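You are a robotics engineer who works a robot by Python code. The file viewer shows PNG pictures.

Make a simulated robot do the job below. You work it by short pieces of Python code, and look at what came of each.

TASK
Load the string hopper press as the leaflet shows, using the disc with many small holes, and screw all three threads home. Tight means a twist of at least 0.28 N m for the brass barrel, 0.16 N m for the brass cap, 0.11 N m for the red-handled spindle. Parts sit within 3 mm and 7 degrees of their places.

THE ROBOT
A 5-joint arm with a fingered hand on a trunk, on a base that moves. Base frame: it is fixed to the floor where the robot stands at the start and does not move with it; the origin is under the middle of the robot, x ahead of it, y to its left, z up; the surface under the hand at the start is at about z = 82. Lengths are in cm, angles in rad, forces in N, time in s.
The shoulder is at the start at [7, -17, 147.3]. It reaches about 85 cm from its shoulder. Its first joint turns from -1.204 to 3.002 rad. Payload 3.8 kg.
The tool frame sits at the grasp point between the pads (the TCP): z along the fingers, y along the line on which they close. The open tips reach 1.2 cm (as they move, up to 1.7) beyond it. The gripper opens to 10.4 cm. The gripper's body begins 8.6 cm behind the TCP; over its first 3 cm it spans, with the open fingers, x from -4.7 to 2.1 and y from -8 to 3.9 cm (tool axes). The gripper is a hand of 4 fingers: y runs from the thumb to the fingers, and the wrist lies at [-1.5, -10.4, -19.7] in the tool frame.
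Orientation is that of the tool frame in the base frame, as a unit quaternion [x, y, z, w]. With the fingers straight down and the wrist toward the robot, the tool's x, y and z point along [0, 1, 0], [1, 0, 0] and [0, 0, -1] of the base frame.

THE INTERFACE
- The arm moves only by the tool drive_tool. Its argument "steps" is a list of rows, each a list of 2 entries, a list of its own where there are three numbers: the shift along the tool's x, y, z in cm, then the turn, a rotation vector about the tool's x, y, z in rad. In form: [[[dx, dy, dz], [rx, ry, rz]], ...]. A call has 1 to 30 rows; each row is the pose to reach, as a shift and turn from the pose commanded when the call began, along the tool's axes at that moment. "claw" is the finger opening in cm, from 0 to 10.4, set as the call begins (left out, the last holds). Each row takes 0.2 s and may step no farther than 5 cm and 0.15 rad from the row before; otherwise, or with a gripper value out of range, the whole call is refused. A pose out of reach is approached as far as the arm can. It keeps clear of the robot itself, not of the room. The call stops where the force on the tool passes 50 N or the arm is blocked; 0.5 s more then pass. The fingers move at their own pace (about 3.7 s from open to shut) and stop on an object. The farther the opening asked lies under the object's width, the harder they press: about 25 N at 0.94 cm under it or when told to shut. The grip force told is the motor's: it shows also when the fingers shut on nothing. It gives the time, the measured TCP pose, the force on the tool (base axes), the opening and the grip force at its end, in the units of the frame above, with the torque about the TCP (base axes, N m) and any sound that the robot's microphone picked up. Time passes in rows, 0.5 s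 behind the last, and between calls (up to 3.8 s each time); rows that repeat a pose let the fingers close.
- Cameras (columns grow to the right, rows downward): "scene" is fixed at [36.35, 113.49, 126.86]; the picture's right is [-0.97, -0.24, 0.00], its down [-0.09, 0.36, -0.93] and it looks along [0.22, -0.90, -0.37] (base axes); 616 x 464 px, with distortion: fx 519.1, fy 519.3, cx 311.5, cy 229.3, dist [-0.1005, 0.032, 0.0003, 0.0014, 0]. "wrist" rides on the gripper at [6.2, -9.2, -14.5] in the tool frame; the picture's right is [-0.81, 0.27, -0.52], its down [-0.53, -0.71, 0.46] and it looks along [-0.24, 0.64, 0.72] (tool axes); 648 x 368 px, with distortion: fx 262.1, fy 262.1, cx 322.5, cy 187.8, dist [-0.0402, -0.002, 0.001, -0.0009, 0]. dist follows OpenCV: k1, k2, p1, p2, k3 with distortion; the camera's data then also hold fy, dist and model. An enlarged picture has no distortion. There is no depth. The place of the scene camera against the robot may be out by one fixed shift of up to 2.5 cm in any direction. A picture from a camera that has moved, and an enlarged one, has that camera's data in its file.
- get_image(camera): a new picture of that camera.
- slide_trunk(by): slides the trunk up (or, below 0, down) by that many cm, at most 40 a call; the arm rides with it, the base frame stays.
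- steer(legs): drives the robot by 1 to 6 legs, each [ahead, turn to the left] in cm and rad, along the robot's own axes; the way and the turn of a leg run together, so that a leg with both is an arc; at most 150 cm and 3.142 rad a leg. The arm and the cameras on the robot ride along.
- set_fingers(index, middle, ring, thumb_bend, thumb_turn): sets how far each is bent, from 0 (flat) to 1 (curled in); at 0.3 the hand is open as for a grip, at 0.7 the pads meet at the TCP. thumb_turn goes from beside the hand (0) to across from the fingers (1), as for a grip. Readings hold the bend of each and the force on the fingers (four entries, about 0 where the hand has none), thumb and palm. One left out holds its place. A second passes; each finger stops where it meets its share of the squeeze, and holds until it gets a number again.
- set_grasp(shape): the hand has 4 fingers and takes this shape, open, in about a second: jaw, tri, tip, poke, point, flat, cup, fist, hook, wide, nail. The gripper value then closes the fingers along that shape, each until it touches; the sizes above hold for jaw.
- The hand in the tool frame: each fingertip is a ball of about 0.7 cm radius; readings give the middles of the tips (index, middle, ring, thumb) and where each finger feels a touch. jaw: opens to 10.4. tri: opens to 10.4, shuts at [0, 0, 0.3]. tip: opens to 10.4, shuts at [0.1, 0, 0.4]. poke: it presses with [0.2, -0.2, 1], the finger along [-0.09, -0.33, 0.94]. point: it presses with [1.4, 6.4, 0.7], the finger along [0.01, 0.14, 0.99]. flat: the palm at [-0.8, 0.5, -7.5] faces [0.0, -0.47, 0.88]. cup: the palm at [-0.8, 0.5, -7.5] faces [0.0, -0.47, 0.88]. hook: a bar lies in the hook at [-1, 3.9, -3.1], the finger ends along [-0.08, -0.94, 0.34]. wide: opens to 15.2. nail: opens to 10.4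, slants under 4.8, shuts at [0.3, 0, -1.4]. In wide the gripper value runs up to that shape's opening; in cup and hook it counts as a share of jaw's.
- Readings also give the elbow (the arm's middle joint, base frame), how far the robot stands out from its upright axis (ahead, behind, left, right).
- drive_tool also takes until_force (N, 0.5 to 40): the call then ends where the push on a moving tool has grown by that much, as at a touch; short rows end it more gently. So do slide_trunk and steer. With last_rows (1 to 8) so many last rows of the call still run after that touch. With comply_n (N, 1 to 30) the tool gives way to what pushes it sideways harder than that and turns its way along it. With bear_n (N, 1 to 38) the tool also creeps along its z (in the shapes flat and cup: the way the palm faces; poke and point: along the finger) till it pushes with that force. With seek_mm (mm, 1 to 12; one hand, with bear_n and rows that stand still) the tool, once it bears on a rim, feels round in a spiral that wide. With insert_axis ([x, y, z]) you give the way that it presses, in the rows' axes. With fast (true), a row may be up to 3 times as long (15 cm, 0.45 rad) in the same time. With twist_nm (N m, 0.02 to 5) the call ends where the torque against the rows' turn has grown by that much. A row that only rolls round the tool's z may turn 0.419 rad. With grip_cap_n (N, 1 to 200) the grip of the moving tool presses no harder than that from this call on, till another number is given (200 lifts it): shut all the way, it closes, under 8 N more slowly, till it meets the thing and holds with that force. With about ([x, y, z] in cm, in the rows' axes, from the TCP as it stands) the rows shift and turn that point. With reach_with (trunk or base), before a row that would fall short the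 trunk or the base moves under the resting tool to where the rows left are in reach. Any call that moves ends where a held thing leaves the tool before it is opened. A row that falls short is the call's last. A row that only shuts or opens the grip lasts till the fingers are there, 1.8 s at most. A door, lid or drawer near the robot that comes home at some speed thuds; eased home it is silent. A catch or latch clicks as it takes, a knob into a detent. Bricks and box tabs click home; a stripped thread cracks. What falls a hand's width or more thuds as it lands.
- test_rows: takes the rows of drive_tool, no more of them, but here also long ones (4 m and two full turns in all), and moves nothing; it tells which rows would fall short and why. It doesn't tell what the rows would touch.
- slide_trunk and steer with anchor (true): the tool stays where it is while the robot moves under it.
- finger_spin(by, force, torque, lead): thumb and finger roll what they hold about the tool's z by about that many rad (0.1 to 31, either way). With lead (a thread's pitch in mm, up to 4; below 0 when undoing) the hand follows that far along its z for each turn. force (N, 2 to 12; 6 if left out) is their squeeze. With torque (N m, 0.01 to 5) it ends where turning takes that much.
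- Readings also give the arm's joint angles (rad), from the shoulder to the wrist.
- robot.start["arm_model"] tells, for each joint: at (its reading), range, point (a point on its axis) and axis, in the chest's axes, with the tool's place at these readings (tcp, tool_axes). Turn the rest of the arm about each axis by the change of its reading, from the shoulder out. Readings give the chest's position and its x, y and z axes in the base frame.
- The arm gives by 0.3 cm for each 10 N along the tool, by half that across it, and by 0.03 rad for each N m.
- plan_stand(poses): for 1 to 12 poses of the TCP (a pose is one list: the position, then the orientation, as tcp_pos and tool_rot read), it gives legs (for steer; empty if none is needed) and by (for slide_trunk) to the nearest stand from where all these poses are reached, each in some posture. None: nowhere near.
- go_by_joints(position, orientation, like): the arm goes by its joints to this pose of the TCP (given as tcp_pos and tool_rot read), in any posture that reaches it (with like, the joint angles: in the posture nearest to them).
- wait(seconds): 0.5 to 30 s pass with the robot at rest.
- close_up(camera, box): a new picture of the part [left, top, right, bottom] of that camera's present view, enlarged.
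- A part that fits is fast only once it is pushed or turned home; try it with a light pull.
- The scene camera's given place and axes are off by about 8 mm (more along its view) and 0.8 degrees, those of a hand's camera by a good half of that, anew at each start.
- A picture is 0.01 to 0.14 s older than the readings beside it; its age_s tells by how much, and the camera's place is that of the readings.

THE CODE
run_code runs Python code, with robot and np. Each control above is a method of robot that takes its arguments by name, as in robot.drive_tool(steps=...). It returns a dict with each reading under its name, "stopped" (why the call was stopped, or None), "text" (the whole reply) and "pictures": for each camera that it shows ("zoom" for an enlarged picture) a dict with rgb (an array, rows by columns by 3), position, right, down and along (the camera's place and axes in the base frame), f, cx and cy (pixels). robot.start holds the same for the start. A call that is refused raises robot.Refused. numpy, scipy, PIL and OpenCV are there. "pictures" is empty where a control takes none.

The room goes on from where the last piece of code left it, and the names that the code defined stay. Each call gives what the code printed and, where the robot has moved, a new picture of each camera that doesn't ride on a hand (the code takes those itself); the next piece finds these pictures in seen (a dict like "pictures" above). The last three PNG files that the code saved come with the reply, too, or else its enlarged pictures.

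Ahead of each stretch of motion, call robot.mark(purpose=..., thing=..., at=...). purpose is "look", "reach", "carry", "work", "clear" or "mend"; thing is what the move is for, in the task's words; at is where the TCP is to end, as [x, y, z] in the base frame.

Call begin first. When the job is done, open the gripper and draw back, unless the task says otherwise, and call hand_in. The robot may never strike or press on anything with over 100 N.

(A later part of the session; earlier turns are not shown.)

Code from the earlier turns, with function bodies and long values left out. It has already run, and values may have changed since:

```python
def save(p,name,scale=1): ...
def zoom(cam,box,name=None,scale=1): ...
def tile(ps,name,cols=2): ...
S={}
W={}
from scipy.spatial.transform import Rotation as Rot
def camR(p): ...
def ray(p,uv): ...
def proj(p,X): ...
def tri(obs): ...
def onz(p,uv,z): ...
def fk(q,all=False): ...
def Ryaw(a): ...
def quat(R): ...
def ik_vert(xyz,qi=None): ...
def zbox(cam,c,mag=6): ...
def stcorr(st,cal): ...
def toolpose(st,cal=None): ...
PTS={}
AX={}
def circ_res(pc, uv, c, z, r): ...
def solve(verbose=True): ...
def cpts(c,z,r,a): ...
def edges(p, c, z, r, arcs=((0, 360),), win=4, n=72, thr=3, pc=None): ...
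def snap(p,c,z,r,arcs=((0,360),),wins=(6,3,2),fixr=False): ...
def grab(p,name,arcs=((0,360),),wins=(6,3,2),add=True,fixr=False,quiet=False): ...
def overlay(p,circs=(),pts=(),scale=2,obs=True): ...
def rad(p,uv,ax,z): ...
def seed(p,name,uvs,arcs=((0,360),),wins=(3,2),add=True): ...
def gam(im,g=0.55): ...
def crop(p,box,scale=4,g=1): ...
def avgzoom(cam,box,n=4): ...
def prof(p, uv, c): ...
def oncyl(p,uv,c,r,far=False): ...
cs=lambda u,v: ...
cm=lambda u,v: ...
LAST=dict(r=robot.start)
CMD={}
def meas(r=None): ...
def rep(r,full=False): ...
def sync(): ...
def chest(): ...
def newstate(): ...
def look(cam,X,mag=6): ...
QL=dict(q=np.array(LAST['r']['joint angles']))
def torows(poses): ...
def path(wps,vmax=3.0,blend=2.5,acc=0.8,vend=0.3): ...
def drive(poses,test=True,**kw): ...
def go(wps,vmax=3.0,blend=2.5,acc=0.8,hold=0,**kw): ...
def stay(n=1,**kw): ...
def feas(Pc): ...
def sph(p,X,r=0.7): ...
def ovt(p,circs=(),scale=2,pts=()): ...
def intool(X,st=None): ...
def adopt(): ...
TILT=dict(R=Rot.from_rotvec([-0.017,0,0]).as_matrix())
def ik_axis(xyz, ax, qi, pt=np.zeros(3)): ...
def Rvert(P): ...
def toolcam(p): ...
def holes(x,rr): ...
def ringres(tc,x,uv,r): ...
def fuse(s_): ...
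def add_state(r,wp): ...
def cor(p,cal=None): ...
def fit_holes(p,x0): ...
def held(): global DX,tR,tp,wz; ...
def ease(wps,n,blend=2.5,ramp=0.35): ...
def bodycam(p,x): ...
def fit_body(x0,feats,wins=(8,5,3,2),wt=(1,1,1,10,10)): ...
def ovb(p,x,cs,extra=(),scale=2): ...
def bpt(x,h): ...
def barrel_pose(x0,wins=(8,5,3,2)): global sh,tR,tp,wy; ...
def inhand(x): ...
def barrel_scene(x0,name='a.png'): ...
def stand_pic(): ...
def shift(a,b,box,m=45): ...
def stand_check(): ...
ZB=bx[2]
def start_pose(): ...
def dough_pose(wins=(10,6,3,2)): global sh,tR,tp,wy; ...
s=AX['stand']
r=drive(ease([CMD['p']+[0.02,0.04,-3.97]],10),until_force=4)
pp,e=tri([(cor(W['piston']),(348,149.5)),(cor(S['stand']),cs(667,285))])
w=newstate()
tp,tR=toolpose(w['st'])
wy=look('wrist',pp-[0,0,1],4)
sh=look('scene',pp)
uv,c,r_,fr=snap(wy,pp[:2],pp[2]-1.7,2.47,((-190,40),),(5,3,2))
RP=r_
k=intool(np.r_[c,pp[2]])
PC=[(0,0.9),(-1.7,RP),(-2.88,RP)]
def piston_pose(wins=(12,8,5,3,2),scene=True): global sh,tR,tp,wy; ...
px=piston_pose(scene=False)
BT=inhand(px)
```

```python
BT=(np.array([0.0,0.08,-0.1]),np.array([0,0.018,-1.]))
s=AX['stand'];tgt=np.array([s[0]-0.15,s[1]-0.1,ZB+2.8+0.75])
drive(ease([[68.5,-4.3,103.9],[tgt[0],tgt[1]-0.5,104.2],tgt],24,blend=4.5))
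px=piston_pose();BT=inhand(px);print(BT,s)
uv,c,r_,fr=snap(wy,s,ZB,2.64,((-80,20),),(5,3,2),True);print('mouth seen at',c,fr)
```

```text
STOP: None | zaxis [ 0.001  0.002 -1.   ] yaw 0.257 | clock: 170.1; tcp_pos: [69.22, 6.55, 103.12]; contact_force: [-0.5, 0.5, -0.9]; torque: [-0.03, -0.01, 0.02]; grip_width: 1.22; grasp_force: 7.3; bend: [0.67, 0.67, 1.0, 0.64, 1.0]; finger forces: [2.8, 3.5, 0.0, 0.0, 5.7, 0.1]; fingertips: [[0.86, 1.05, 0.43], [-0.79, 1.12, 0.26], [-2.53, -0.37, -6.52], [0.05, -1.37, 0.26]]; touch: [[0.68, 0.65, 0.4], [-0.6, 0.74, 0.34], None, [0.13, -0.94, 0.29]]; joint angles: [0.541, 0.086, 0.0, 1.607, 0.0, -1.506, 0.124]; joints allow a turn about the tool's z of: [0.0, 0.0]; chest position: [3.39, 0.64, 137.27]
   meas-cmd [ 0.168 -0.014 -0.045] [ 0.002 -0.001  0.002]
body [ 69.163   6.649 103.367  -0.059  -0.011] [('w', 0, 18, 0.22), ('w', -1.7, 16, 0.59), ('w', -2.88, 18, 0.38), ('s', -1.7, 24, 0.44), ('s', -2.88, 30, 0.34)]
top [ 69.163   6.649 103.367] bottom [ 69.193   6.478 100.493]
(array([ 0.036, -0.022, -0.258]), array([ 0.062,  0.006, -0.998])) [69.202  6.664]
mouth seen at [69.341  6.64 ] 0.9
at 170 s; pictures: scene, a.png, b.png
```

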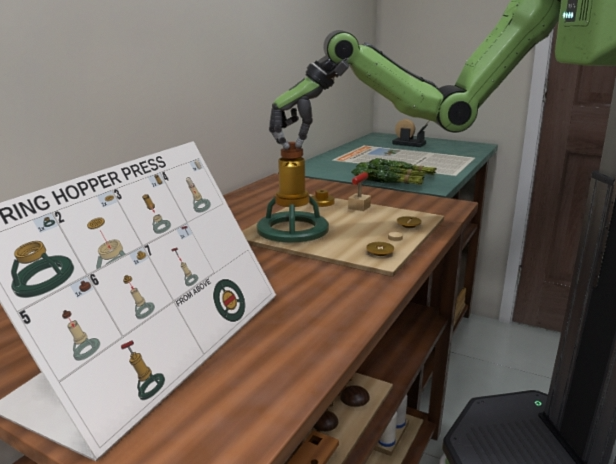

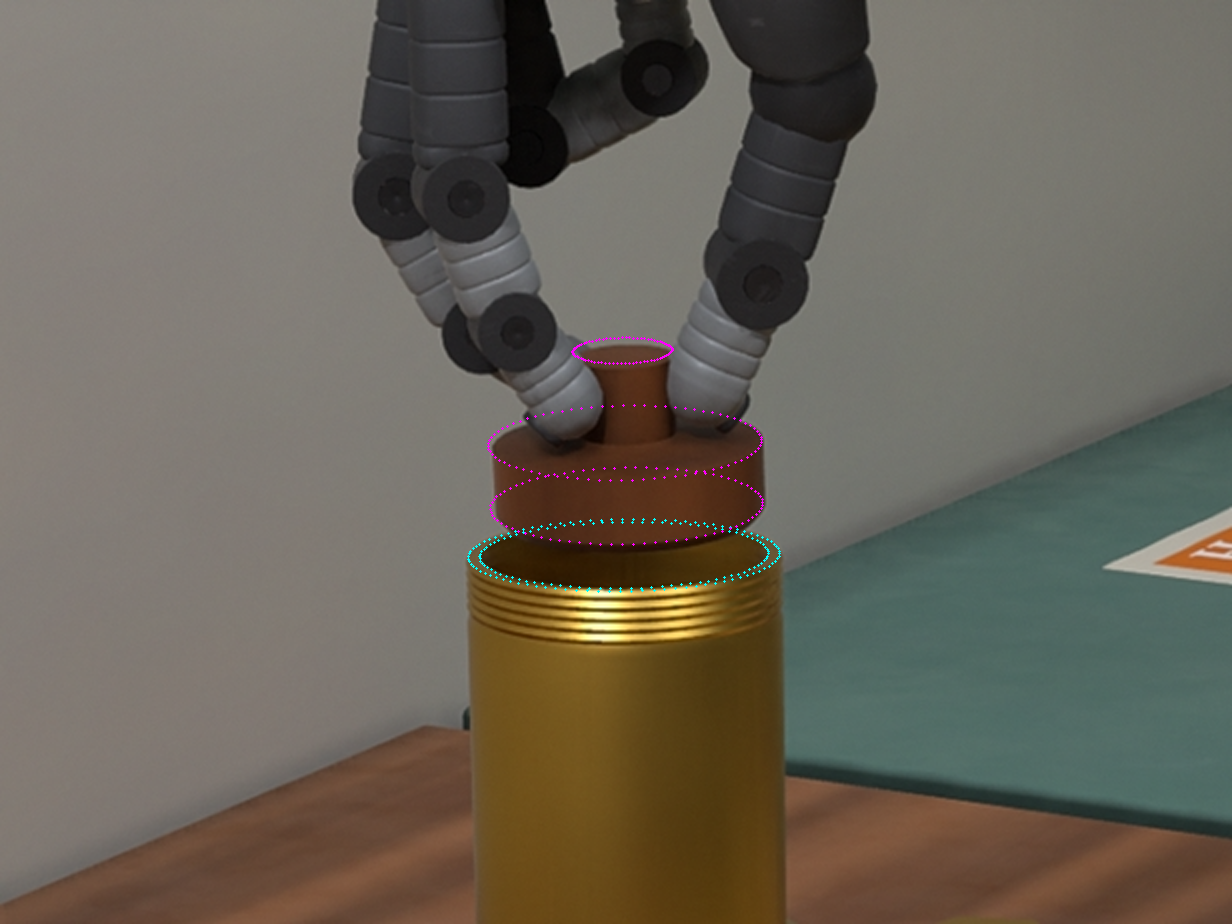

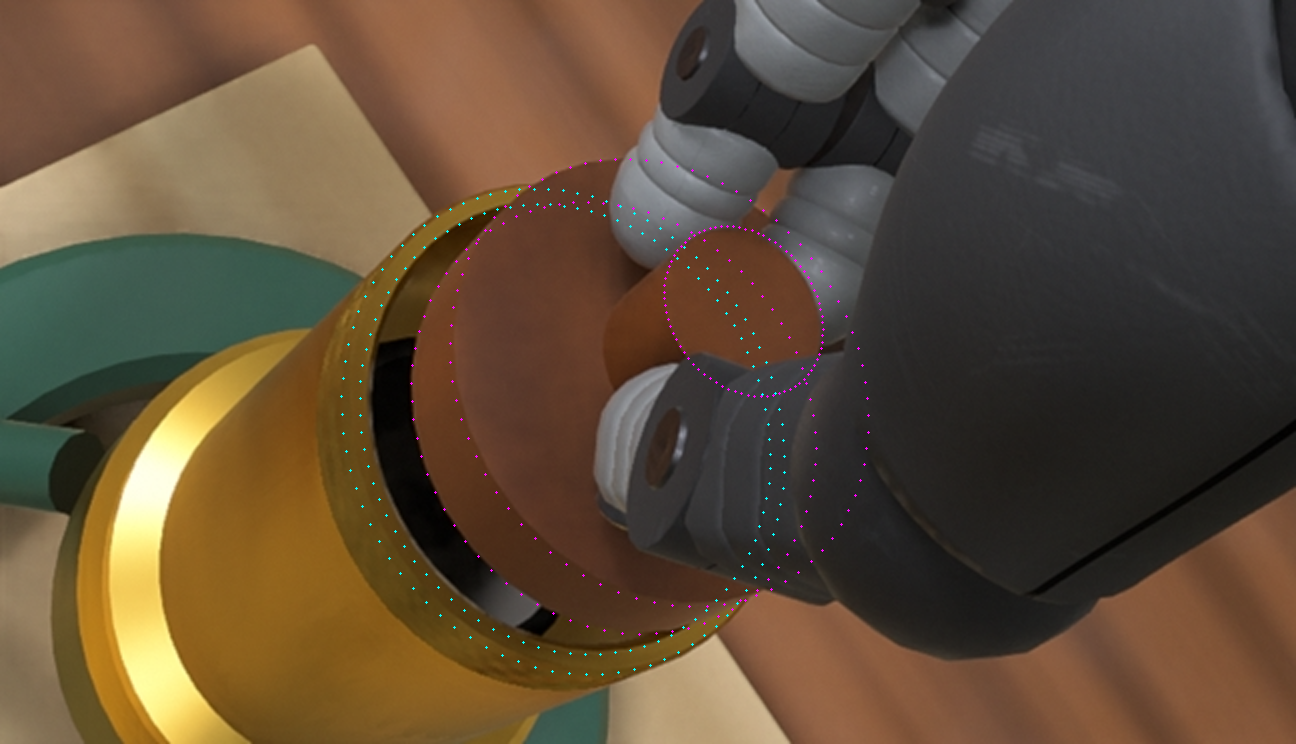

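```python
p0=CMD['p']+[0.05,0.0,0];poses=[]
for z,t in [(0.08,0.35),(0.2,0.75),(0.4,1),(0.65,1),(0.9,1),(1.15,1),(1.45,1),(1.8,1),(2.15,1),(2.5,1),(2.75,1)]:
    TILT['R']=Rot.from_rotvec([0,0.052*t,0]).as_matrix();p=p0-[0,0,z];poses.append((p,Rvert(p)))
r=drive(poses,until_force=3)
w=newstate();tp,tR=toolpose(w['st'])
if r['tcp_pos'][2]<100.9:
    stay(1,claw=2.4)
    w=newstate();tp,tR=toolpose(w['st'])
wy=look('wrist',np.r_[s,99],3.3)
save(ovt(look('scene',np.r_[s,99])),'a.png');save(ovt(wy,[(s,ZB,2.64),(s,98.9,0.9),(s,97.2,RP)]),'c.png')
```

```text
STOP: None | zaxis [-0.011  0.056 -0.998] yaw 0.181 | clock: 172.7; tcp_pos: [69.08, 6.66, 100.41]; contact_force: [1.0, 0.0, 1.2]; torque: [0.0, 0.01, 0.01]; grip_width: 1.2; grasp_force: 7.3; bend: [0.67, 0.67, 1.0, 0.64, 1.0]; finger forces: [3.1, 3.1, 0.0, 0.1, 5.6, 0.0]; fingertips: [[0.86, 1.05, 0.43], [-0.85, 1.08, 0.48], [-2.53, -0.37, -6.52], [0.06, -1.41, 0.15]]; touch: [[0.65, 0.72, 0.37], [-0.74, 0.81, 0.39], None, [0.13, -0.8, 0.23]]; joint angles: [0.503, 0.089, 0.0, 1.566, 0.0, -1.426, 0.22]; joints allow a turn about the tool's z of: [0.0, 0.0]; chest position: [3.4, 0.61, 137.27]
   meas-cmd [-0.022  0.096 -0.005] [0.005 0.001 0.001]
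STOP: None | zaxis [-0.008  0.056 -0.998] yaw 0.181 | clock: 174.2; tcp_pos: [69.1, 6.57, 100.47]; contact_force: [0.4, -0.2, 1.7]; mean force: [-0.12, -0.25, 0.71]; torque: [0.01, 0.1, -0.06]; grip_width: 2.2; grasp_force: 0.0; bend: [0.61, 0.62, 0.95, 0.62, 1.0]; finger forces: [0.2, 2.1, 0.0, 0.0, 2.8, 0.0]; fingertips: [[0.92, 1.88, 0.3], [-0.81, 1.84, 0.38], [-2.48, -0.66, -5.68], [-0.01, -1.78, 0.34]]; touch: [None, [-1.17, 2.26, 0.91], None, [0.36, -2.38, 0.79]]; joint angles: [0.504, 0.089, 0.0, 1.567, 0.0, -1.429, 0.22]; joints allow a turn about the tool's z of: [0.0, 0.0]; chest position: [3.34, 0.62, 137.28]
   meas-cmd [-0.002  0.006  0.055] [ 0.005 -0.001  0.001]
at 174 s; pictures: scene, a.png, c.png
```

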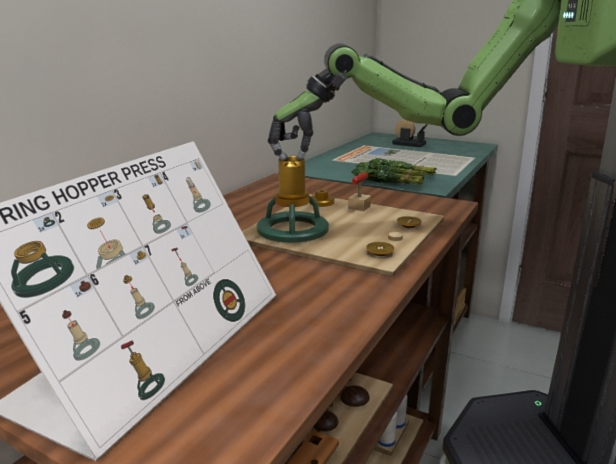

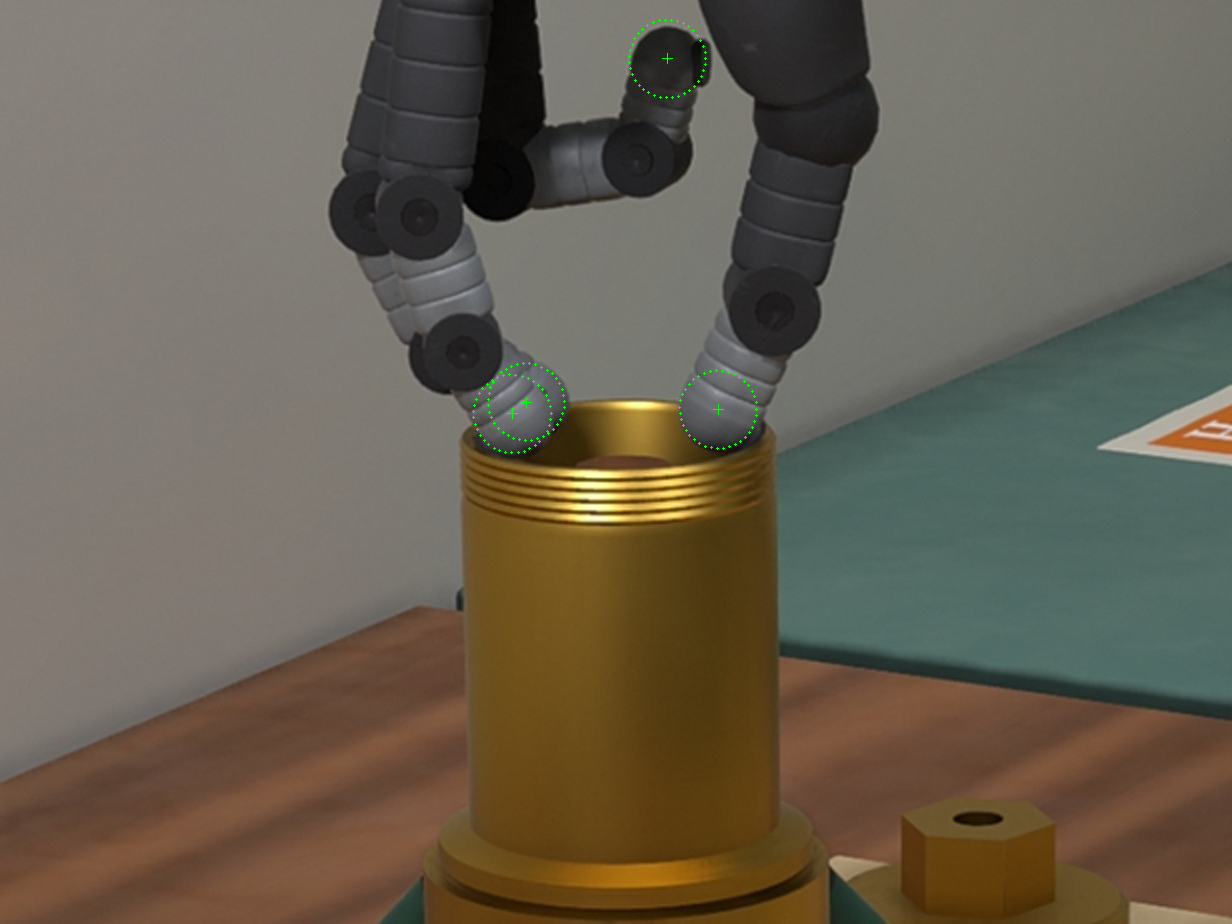

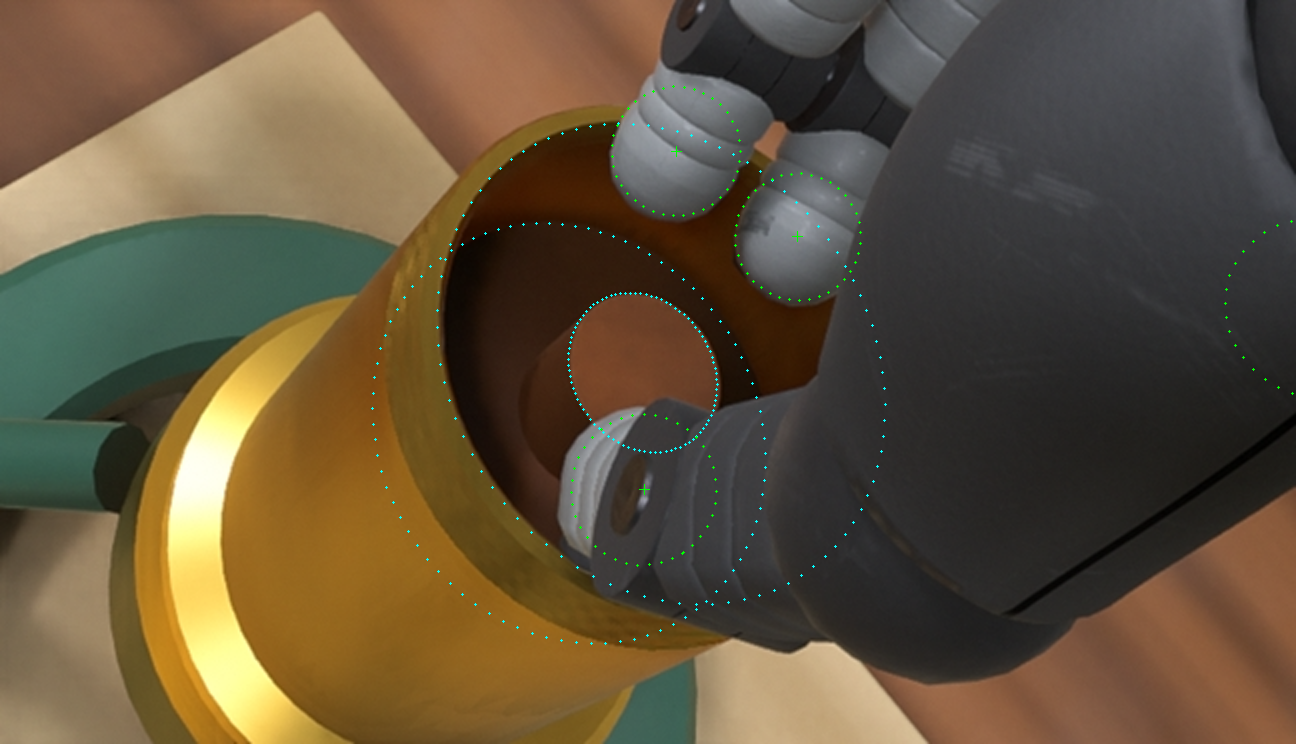

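```python
C=PTS['caphole'];print(C)
hx=[onz(cor(W['cap2']),u,C[2])-C for u in[(357,77),(398,87),(427,124),(414,154),(373,145),(343,106)]]
print([(round(float(np.linalg.norm(h)),2),round(float(np.arctan2(h[1],h[0])),2)) for h in hx])
Rc=Rvert([C[0],C[1],85.9]);print('yaw at cap',np.arctan2(Rc[1,1],Rc[0,1]));QL['q']=np.array(LAST['r']['joint angles'])
robot.mark(purpose='clear',thing='piston',at=[68.9,3.5,102.6])
poses=[];p0=CMD['p'].copy()
for dp,t in [([0,0,.3],1),([0,0,.9],.85),([0,-.3,1.6],.6),([-.1,-1.3,2.1],.3),([-.2,-2.4,2.2],.1),([-.2,-3,2.2],0)]:
    TILT['R']=Rot.from_rotvec([0,0.052*t,0]).as_matrix();p=p0+dp;poses.append((p,Rvert(p)))
drive(poses)
robot.mark(purpose='reach',thing='brass cap',at=[round(C[0],1),round(C[1],1),85.9])
rep(robot.set_grasp(shape='tip'))
go([[67.6,-11,101.5],[C[0]-0.08,C[1]-0.08,93],[C[0]-0.08,C[1]-0.08,88.2]],claw=5.0,blend=6,vmax=3,acc=0.6)
w=newstate();tp,tR=toolpose(w['st']);wy=look('wrist',C-[0,0,1.5],3.3);sh=look('scene',C)
CC=[(0,0.55),(-1.8,3.13),(-2.05,3.33),(-3.15,3.33)]
save(ovt(sh,[(C[:2],C[2]+h,r_) for h,r_ in CC]),'a.png');save(ovt(wy,[(C[:2],C[2]+h,r_) for h,r_ in CC]),'b.png')
```

```text
[ 67.337 -14.14   86.369]
[(1.68, 1.08), (1.69, 0.04), (1.74, -1.0), (1.75, -2.07), (1.71, -3.06), (1.68, 2.16)]
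yaw at cap -0.3420827461873913
STOP: None | zaxis [ 0.003  0.003 -1.   ] yaw 0.169 | clock: 175.9; tcp_pos: [68.96, 3.54, 102.49]; contact_force: [-0.6, -0.2, 0.2]; torque: [0.01, -0.02, 0.01]; grip_width: 2.46; grasp_force: 0.0; bend: [0.61, 0.61, 0.95, 0.6, 1.0]; finger forces: [0.0, 0.0, 0.1, 0.0, 0.0, 0.0]; fingertips: [[0.92, 1.88, 0.3], [-0.92, 1.9, 0.44], [-2.46, -0.67, -5.52], [-0.05, -1.97, 0.39]]; joint angles: [0.499, 0.138, 0.0, 1.653, 0.0, -1.518, 0.208]; joints allow a turn about the tool's z of: [0.0, 0.0]; chest position: [3.4, 0.64, 137.27]
   meas-cmd [ 0.058 -0.024 -0.125] [ 0.003 -0.003  0.004]
STOP: None | zaxis [ 0.003  0.003 -1.   ] yaw 0.166 | clock: 176.8; tcp_pos: [68.97, 3.51, 102.52]; contact_force: [0.5, 1.0, 0.0]; torque: [-0.01, 0.02, 0.0]; grip_width: 9.94; grasp_force: 0.0; bend: [0.31, 0.91, 0.95, 0.33, 0.98]; finger forces: [0.0, 0.0, 0.0, 0.0, 0.1, 0.0]; fingertips: [[0.18, 5.76, 0.36], [-0.99, -0.29, -4.46], [-2.46, -0.67, -5.52], [0.01, -5.77, 0.19]]; joint angles: [0.499, 0.14, 0.0, 1.653, 0.0, -1.517, 0.208]; chest position: [3.39, 0.63, 137.27]
STOP: None | zaxis [-0.001  0.004 -1.   ] yaw -0.304 | clock: 180.0; tcp_pos: [67.32, -14.16, 88.13]; contact_force: [0.4, 0.1, -0.4]; torque: [-0.02, 0.02, 0.02]; grip_width: 5.01; grasp_force: 0.1; bend: [0.5, 0.93, 0.95, 0.51, 1.0]; finger forces: [0.1, 0.0, 0.0, 0.0, 0.0, 0.0]; fingertips: [[-0.01, 3.26, 0.36], [-0.91, -0.35, -4.69], [-2.46, -0.67, -5.52], [0.04, -3.35, 0.28]]; joint angles: [0.194, 0.417, 0.0, 1.482, 0.0, -1.18, 0.726]; joints allow a turn about the tool's z of: [0.0, 0.0]; chest position: [3.38, 0.61, 137.27]
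   meas-cmd [ 0.063  0.06  -0.07 ] [ 0.004  0.001 -0.   ]
at 180 s; pictures: scene, a.png, b.png
```

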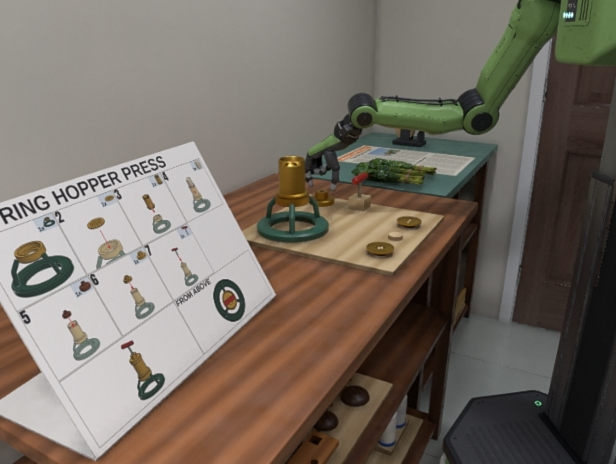

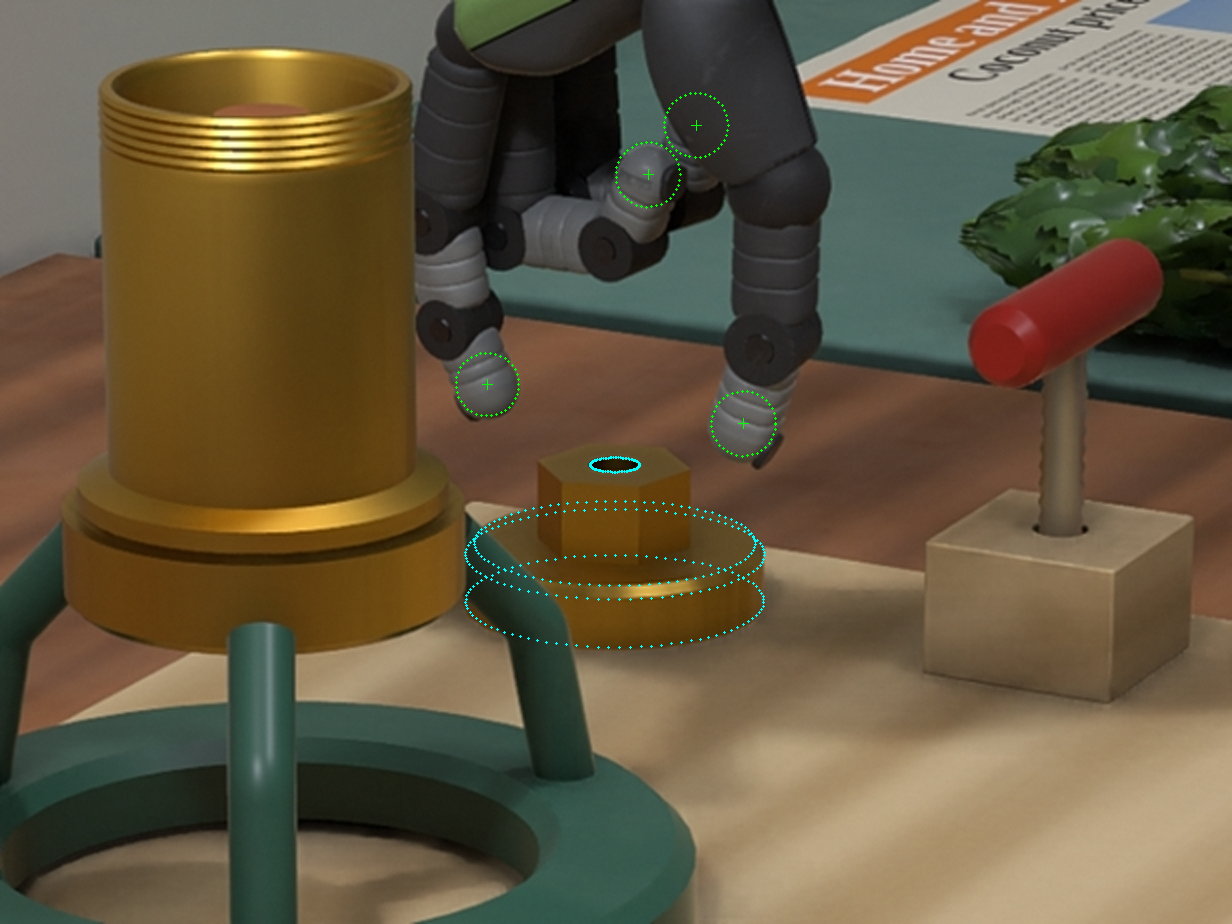

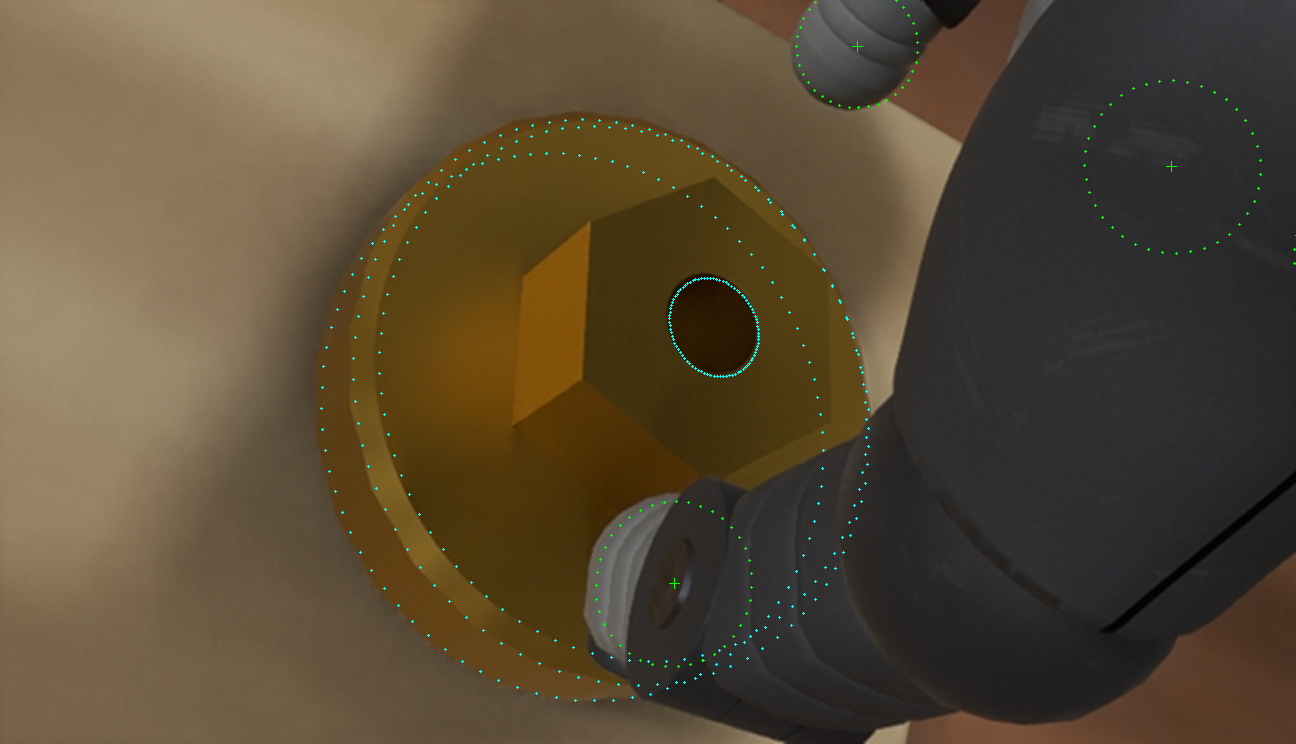

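```python
uv,c,r_,fr=snap(wy,C[:2],C[2],0.55,((0,360),),(5,3,2));print(c,r_,fr);RH=r_
k=intool(np.r_[c,C[2]]);print(k)
for h,r0,arcs in [(-2.05,3.33,((-190,-100),)),(-3.15,3.33,((-70,40),))]:
    uv,c2,r_,fr=snap(wy,c,C[2]+h,r0,arcs,(4,3,2));print(h,c2,r_,fr)
go([CMD['p']+tR@(k-np.array([0.02,-0.05,-0.55]))],vmax=0.9)
stay(4,claw=1.5,grip_cap_n=14)
CC=[(0,RH),(-1.8,3.13),(-2.05,3.33),(-3.15,3.33)]
def cap_pose(wins=(12,8,5,3,2),sarc=((-90,90),)):
    global sh,wy,tp,tR
    w=newstate();tp,tR=toolpose(w['st']);x0=start_pose()
    sh=look('scene',x0[:3]-[0,0,2]);wy=look('wrist',x0[:3]-[0,0,2],2.9)
    F=[(wy,0,RH,((-200,40),)),(wy,-2.05,3.33,((-140,-100),)),(wy,-3.15,3.33,((-70,30),)),(sh,0,RH,((0,360),)),(sh,-3.15,3.33,sarc)]
    x=fit_body(x0,F,wins)
    ex=[(AX['stand'],ZB,2.845)]
    save(ovb(sh,x,CC,ex),'a.png');save(ovb(wy,x,CC,ex+[(AX['stand'],ZB-7.55,3.5)]),'b.png');print('top',bpt(x,0),'bottom',bpt(x,-3.15));return x
BT=(np.array([0.02,-0.05,-0.5]),np.array([0,0,-1.]))
robot.mark(purpose='carry',thing='brass cap',at=[69.2,6.7,102.0])
drive(ease([CMD['p']+[0,0,2.5]],7))
cx=cap_pose(sarc=((-30,90),));BT=inhand(cx);print(BT)
```

```text
[ 67.375 -14.107] 0.5596807727863728 1.0
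[ 0.007 -0.022  1.731]
-2.05 [ 67.402 -14.132] 3.3572559157745814 0.9444444444444444
-3.15 [ 67.369 -14.108] 3.378372458130775 0.9090909090909091
STOP: None | zaxis [-0.001  0.004 -1.   ] yaw -0.271 | clock: 181.3; tcp_pos: [67.31, -14.03, 85.99]; contact_force: [-0.4, 0.5, 0.4]; torque: [0.01, 0.0, 0.0]; grip_width: 5.01; grasp_force: 0.1; bend: [0.5, 0.93, 0.95, 0.51, 1.0]; finger forces: [0.0, 0.1, 0.1, 0.1, 0.0, 0.0]; fingertips: [[-0.01, 3.26, 0.36], [-0.91, -0.35, -4.69], [-2.46, -0.67, -5.52], [0.04, -3.35, 0.28]]; joint angles: [0.19, 0.401, 0.0, 1.414, 0.0, -1.096, 0.7]; joints allow a turn about the tool's z of: [0.0, 0.0]; chest position: [3.39, 0.63, 137.27]
   meas-cmd [0.032 0.201 0.071] [0.004 0.001 0.001]
STOP: None | zaxis [-0.001  0.004 -1.   ] yaw -0.274 | clock: 183.0; tcp_pos: [67.3, -14.2, 85.82]; contact_force: [-0.3, 0.0, 0.1]; mean force: [-0.03, 0.1, 0.06]; torque: [0.0, 0.01, -0.04]; grip_width: 2.67; grasp_force: 13.7; bend: [0.61, 0.99, 1.0, 0.59, 1.0]; finger forces: [11.4, 0.0, 0.0, 0.0, 11.5, 0.1]; fingertips: [[-0.03, 1.9, 0.43], [-0.86, -0.43, -5.71], [-2.55, -0.61, -6.43], [0.0, -2.06, 0.37]]; touch: [[0.1, 1.52, 0.41], None, None, [-0.05, -1.55, 0.37]]; joint angles: [0.187, 0.403, 0.0, 1.414, 0.0, -1.094, 0.702]; joints allow a turn about the tool's z of: [0.0, 0.0]; chest position: [3.4, 0.61, 137.27]
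   meas-cmd [ 0.022  0.031 -0.099] [ 0.004  0.001 -0.002]
STOP: None | zaxis [ 0.  0. -1.] yaw -0.301 | clock: 184.8; tcp_pos: [67.36, -14.31, 88.49]; contact_force: [-0.3, -0.4, -1.5]; torque: [-0.01, -0.01, 0.04]; grip_width: 2.64; grasp_force: 13.7; bend: [0.61, 1.0, 1.0, 0.59, 1.0]; finger forces: [11.3, 0.1, 0.1, 0.0, 11.3, 0.0]; fingertips: [[-0.03, 1.9, 0.43], [-0.77, -0.35, -5.91], [-2.56, -0.48, -6.52], [0.0, -2.06, 0.37]]; touch: [[0.06, 1.5, 0.34], None, None, [-0.06, -1.58, 0.3]]; joint angles: [0.192, 0.421, 0.0, 1.497, 0.0, -1.192, 0.726]; joints allow a turn about the tool's z of: [0.0, 0.0]; chest position: [3.42, 0.62, 137.27]
   meas-cmd [ 0.082 -0.079  0.071] [0.    0.    0.006]
body [ 67.356 -14.16   88.951   0.009  -0.006] [('w', 0, 48, 0.07), ('w', -2.05, 8, 0.26), ('w', -3.15, 12, 0.85), ('s', 0, 72, 0.08), ('s', -3.15, 17, 1.05)]
top [ 67.356 -14.16   88.951] bottom [ 67.377 -14.133  85.801]
(array([ 0.031, -0.043, -0.47 ]), array([-0.01 , -0.004, -1.   ]))
at 185 s; pictures: scene, a.png, b.png
```

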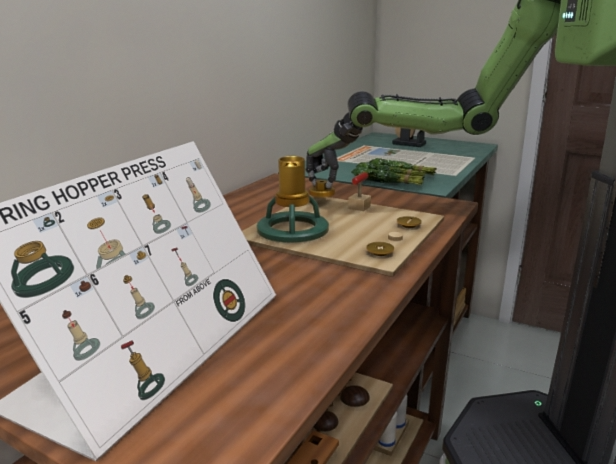

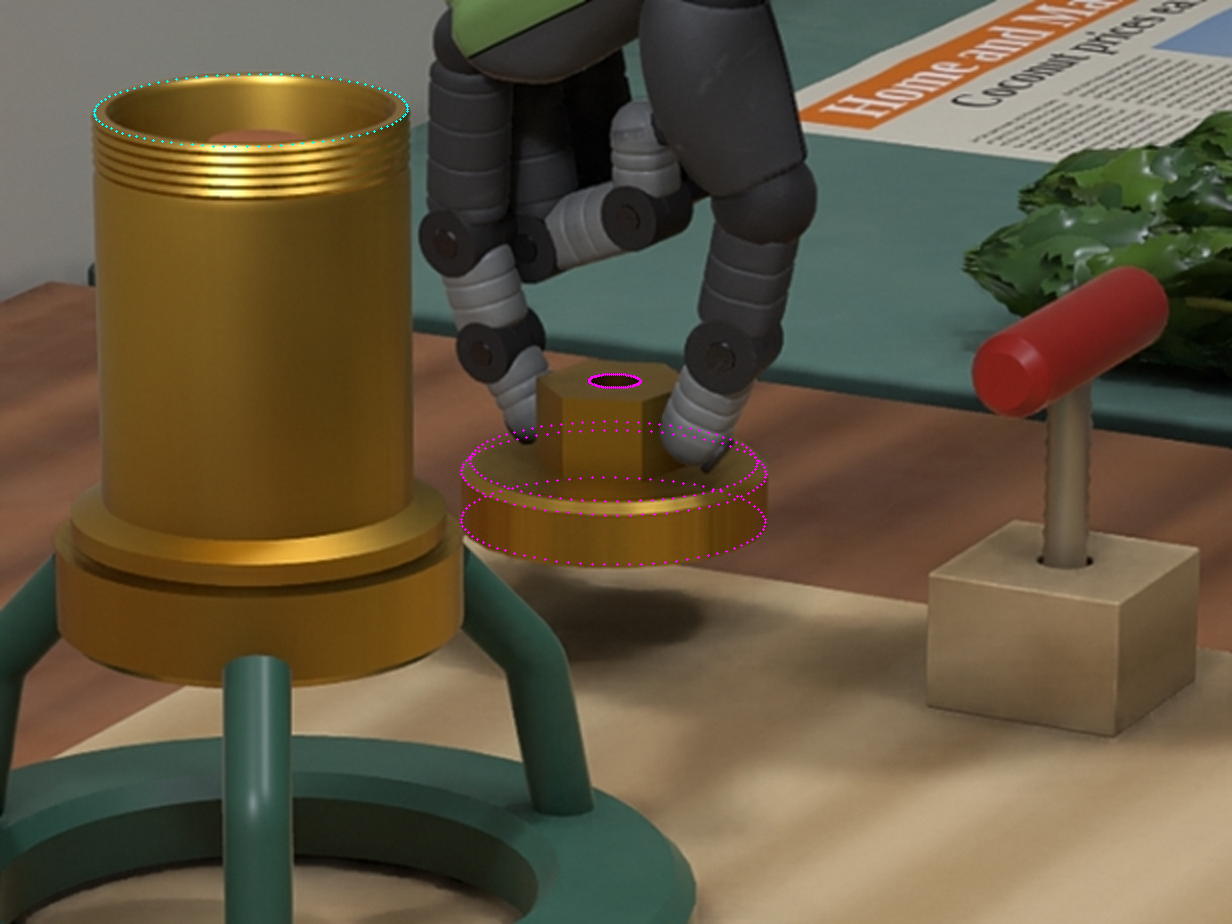

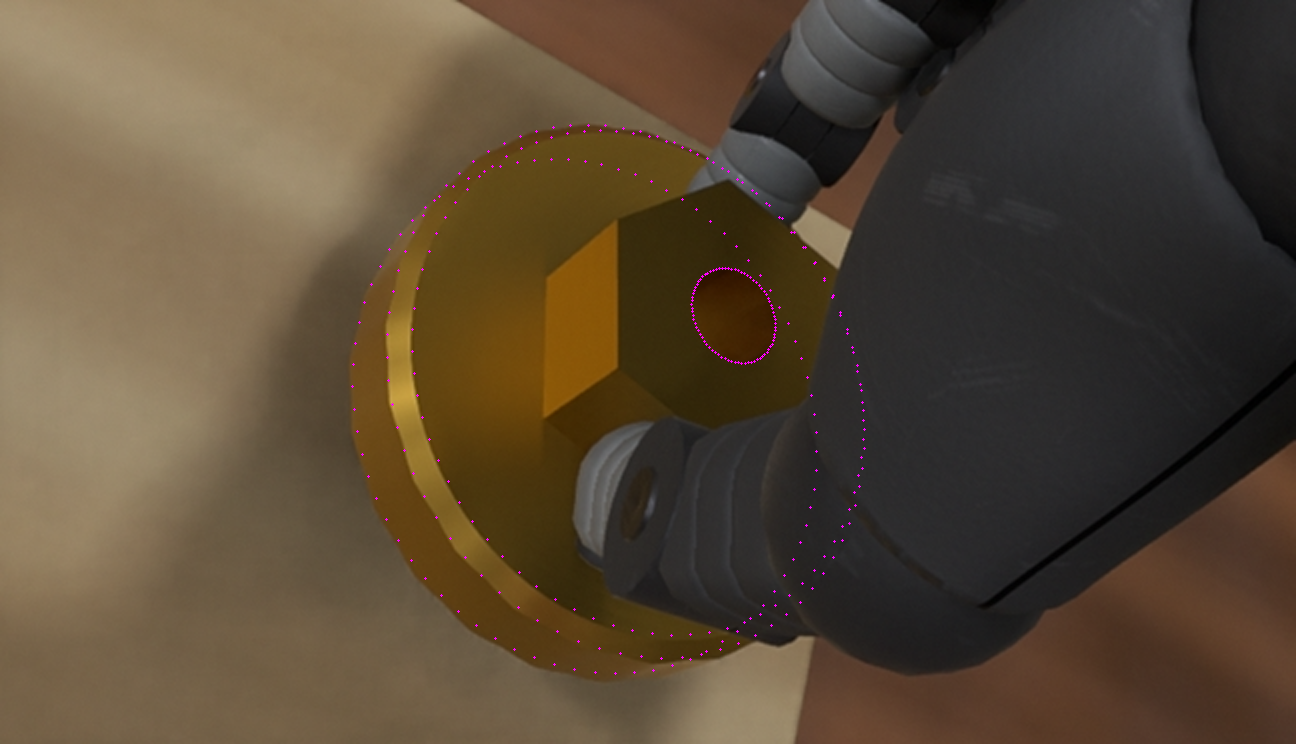

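```python
s=AX['stand'];tgt=np.array([s[0]-0.05,s[1]-0.08,ZB+2.68+0.65])
drive(ease([[68,-9,103.3],[tgt[0],tgt[1]-0.5,104.0],tgt],24,blend=5))
cx=cap_pose();BT=inhand(cx);print(BT,s)
uv,c,r_,fr=snap(wy,s,ZB-7.55,3.5,((-60,60),),(5,3,2),True);print('flange seen at',c,fr)
```

```text
STOP: None | zaxis [-0.002  0.001 -1.   ] yaw 0.258 | clock: 189.9; tcp_pos: [69.29, 6.66, 102.9]; contact_force: [-0.5, -0.2, -1.6]; torque: [0.03, 0.02, 0.02]; grip_width: 2.57; grasp_force: 14.1; bend: [0.6, 1.0, 1.0, 0.59, 1.0]; finger forces: [11.7, 0.0, 0.1, 0.1, 11.7, 0.1]; fingertips: [[-0.03, 1.9, 0.43], [-0.77, -0.35, -5.91], [-2.45, -0.44, -6.53], [0.09, -2.09, 0.3]]; touch: [[0.11, 1.46, 0.38], None, None, [-0.08, -1.59, 0.36]]; joint angles: [0.546, 0.084, 0.0, 1.595, 0.0, -1.503, 0.12]; joints allow a turn about the tool's z of: [0.0, 0.0]; chest position: [3.42, 0.63, 137.27]
   meas-cmd [ 0.138  0.076 -0.045] [0.001 0.002 0.004]
body [ 69.271   6.79  103.44    0.008   0.025] [('w', 0, 48, 0.11), ('w', -2.05, 6, 1.1), ('w', -3.15, 19, 0.51), ('s', 0, 70, 0.34), ('s', -3.15, 15, 0.84)]
top [ 69.271   6.79  103.44 ] bottom [ 69.194   6.813 100.291]
(array([ 0.077, -0.054, -0.506]), array([-0.012,  0.02 , -1.   ])) [69.202  6.664]
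flange seen at [69.276  6.712] 1.0
at 190 s; pictures: scene, a.png, b.png
```

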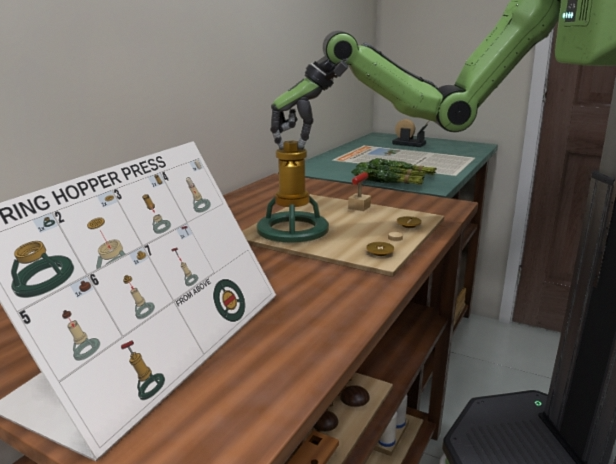

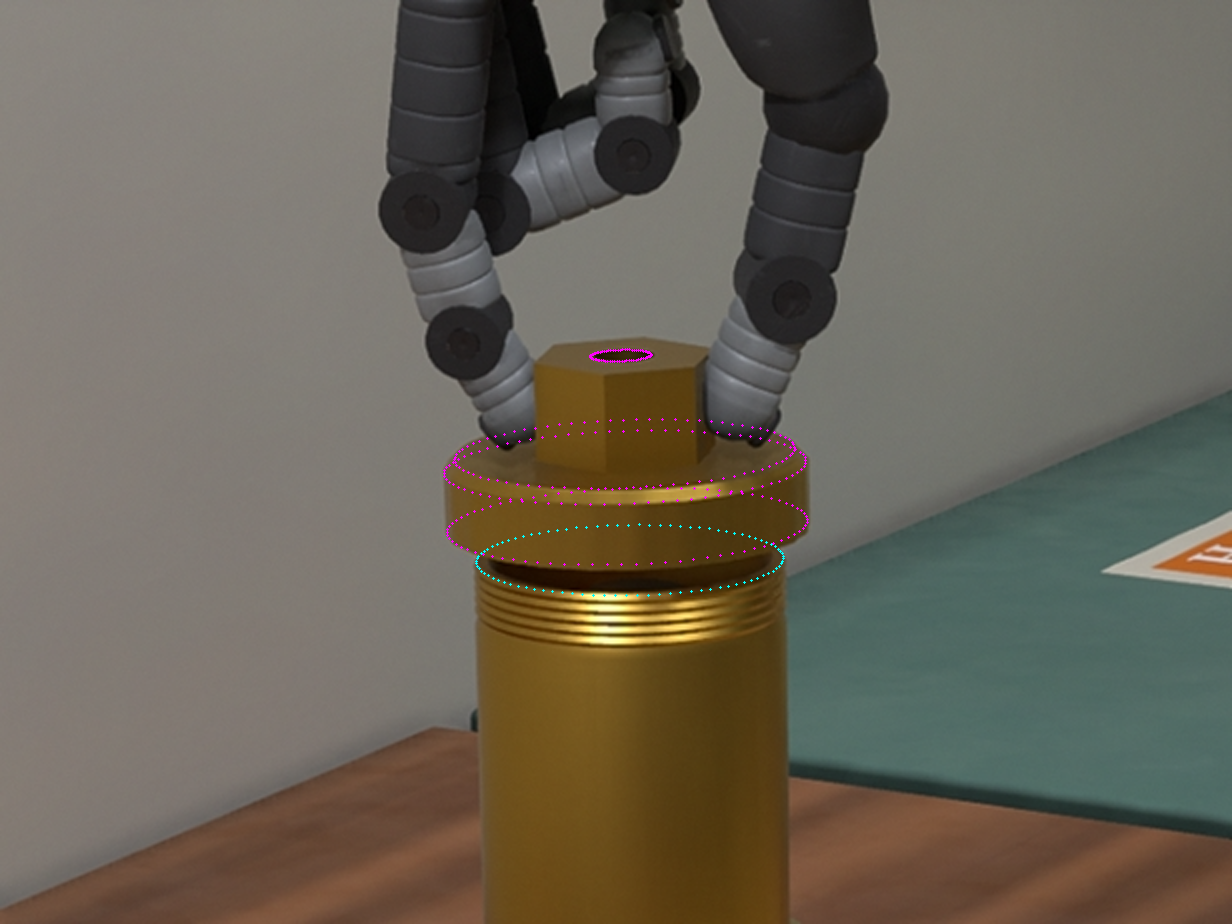

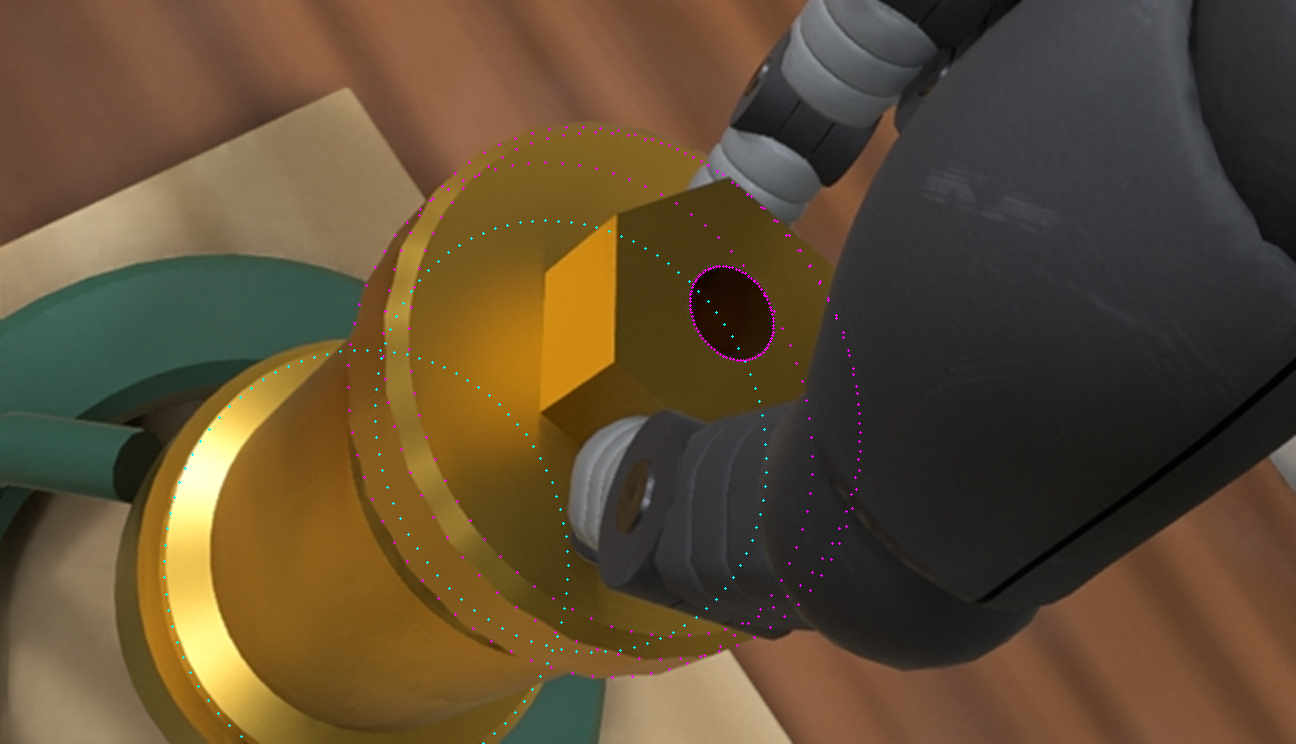

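```python
p0=CMD['p']+[-0.04,-0.12,0]
ps=[p0+[0,0,-z] for z in (0.15,0.35,0.55,0.7,0.82,0.94,1.06,1.18,1.3,1.42,1.54,1.66)]
drive([(p,Rvert(p)) for p in ps],until_force=5)
CC=[(0,RH),(-1.8,3.15),(-2.02,3.36),(-3.17,3.36)]
def cap_pose(wins=(8,5,3,2),x0=None):
    global sh,wy,tp,tR
    w=newstate();tp,tR=toolpose(w['st']);x0=start_pose() if x0 is None else x0
    sh=look('scene',np.r_[AX['stand'],100.5]);wy=look('wrist',x0[:3]-[0,0,2],2.9)
    F=[(wy,0,RH,((-200,40),)),(wy,-2.02,3.36,((-140,-100),)),(wy,-1.8,3.15,((-80,20),)),(wy,-3.17,3.36,((-70,30),)),(sh,0,RH,((0,360),)),(sh,-3.17,3.36,((-90,90),))]
    x=fit_body(x0,F,wins)
    ex=[(AX['stand'],ZB,2.845)]
    save(ovb(sh,x,CC,ex),'a.png');save(ovb(wy,x,CC,ex+[(AX['stand'],ZB-7.55,3.5)]),'b.png');print('top',bpt(x,0),'bottom',bpt(x,-3.17));return x
BT=(BT[0],np.array([-0.01,0,-1.]))
cx=cap_pose()
```

```text
STOP: stopped in row 8: the force on the tool changed by as much as was asked; the commanded pose now lies on the row's line, as far along as the tool got | zaxis [-0.003 -0.    -1.   ] yaw 0.257 | clock: 191.9; tcp_pos: [69.25, 6.59, 102.06]; contact_force: [0.2, 0.8, -4.2]; torque: [-0.02, -0.06, 0.04]; grip_width: 2.5; grasp_force: 14.2; bend: [0.61, 1.0, 1.0, 0.6, 1.0]; finger forces: [11.6, 0.0, 0.1, 0.0, 11.0, 0.0]; fingertips: [[0.13, 1.95, 0.45], [-0.77, -0.35, -5.91], [-2.45, -0.44, -6.53], [0.09, -2.09, 0.3]]; touch: [[0.13, 1.51, 0.38], None, None, [-0.02, -1.58, 0.27]]; joint angles: [0.532, 0.086, 0.0, 1.585, 0.0, -1.48, 0.124]; joints allow a turn about the tool's z of: [0.0, 0.0]; chest position: [3.38, 0.73, 137.2]; stopped in row 8: the force on the tool changed by as much as was asked; the commanded pose now lies on the row's line, as far along as the tool got
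   meas-cmd [0. 0. 0.] [0. 0. 0.]
body [ 69.144   6.645 102.66   -0.003  -0.002] [('w', 0, 48, 0.12), ('w', -2.02, 7, 0.45), ('w', -1.8, 20, 0.12), ('w', -3.17, 15, 0.38), ('s', 0, 53, 0.49)]
top [ 69.144   6.645 102.66 ] bottom [69.149  6.636 99.49 ]
at 192 s; pictures: scene, a.png, b.png
```

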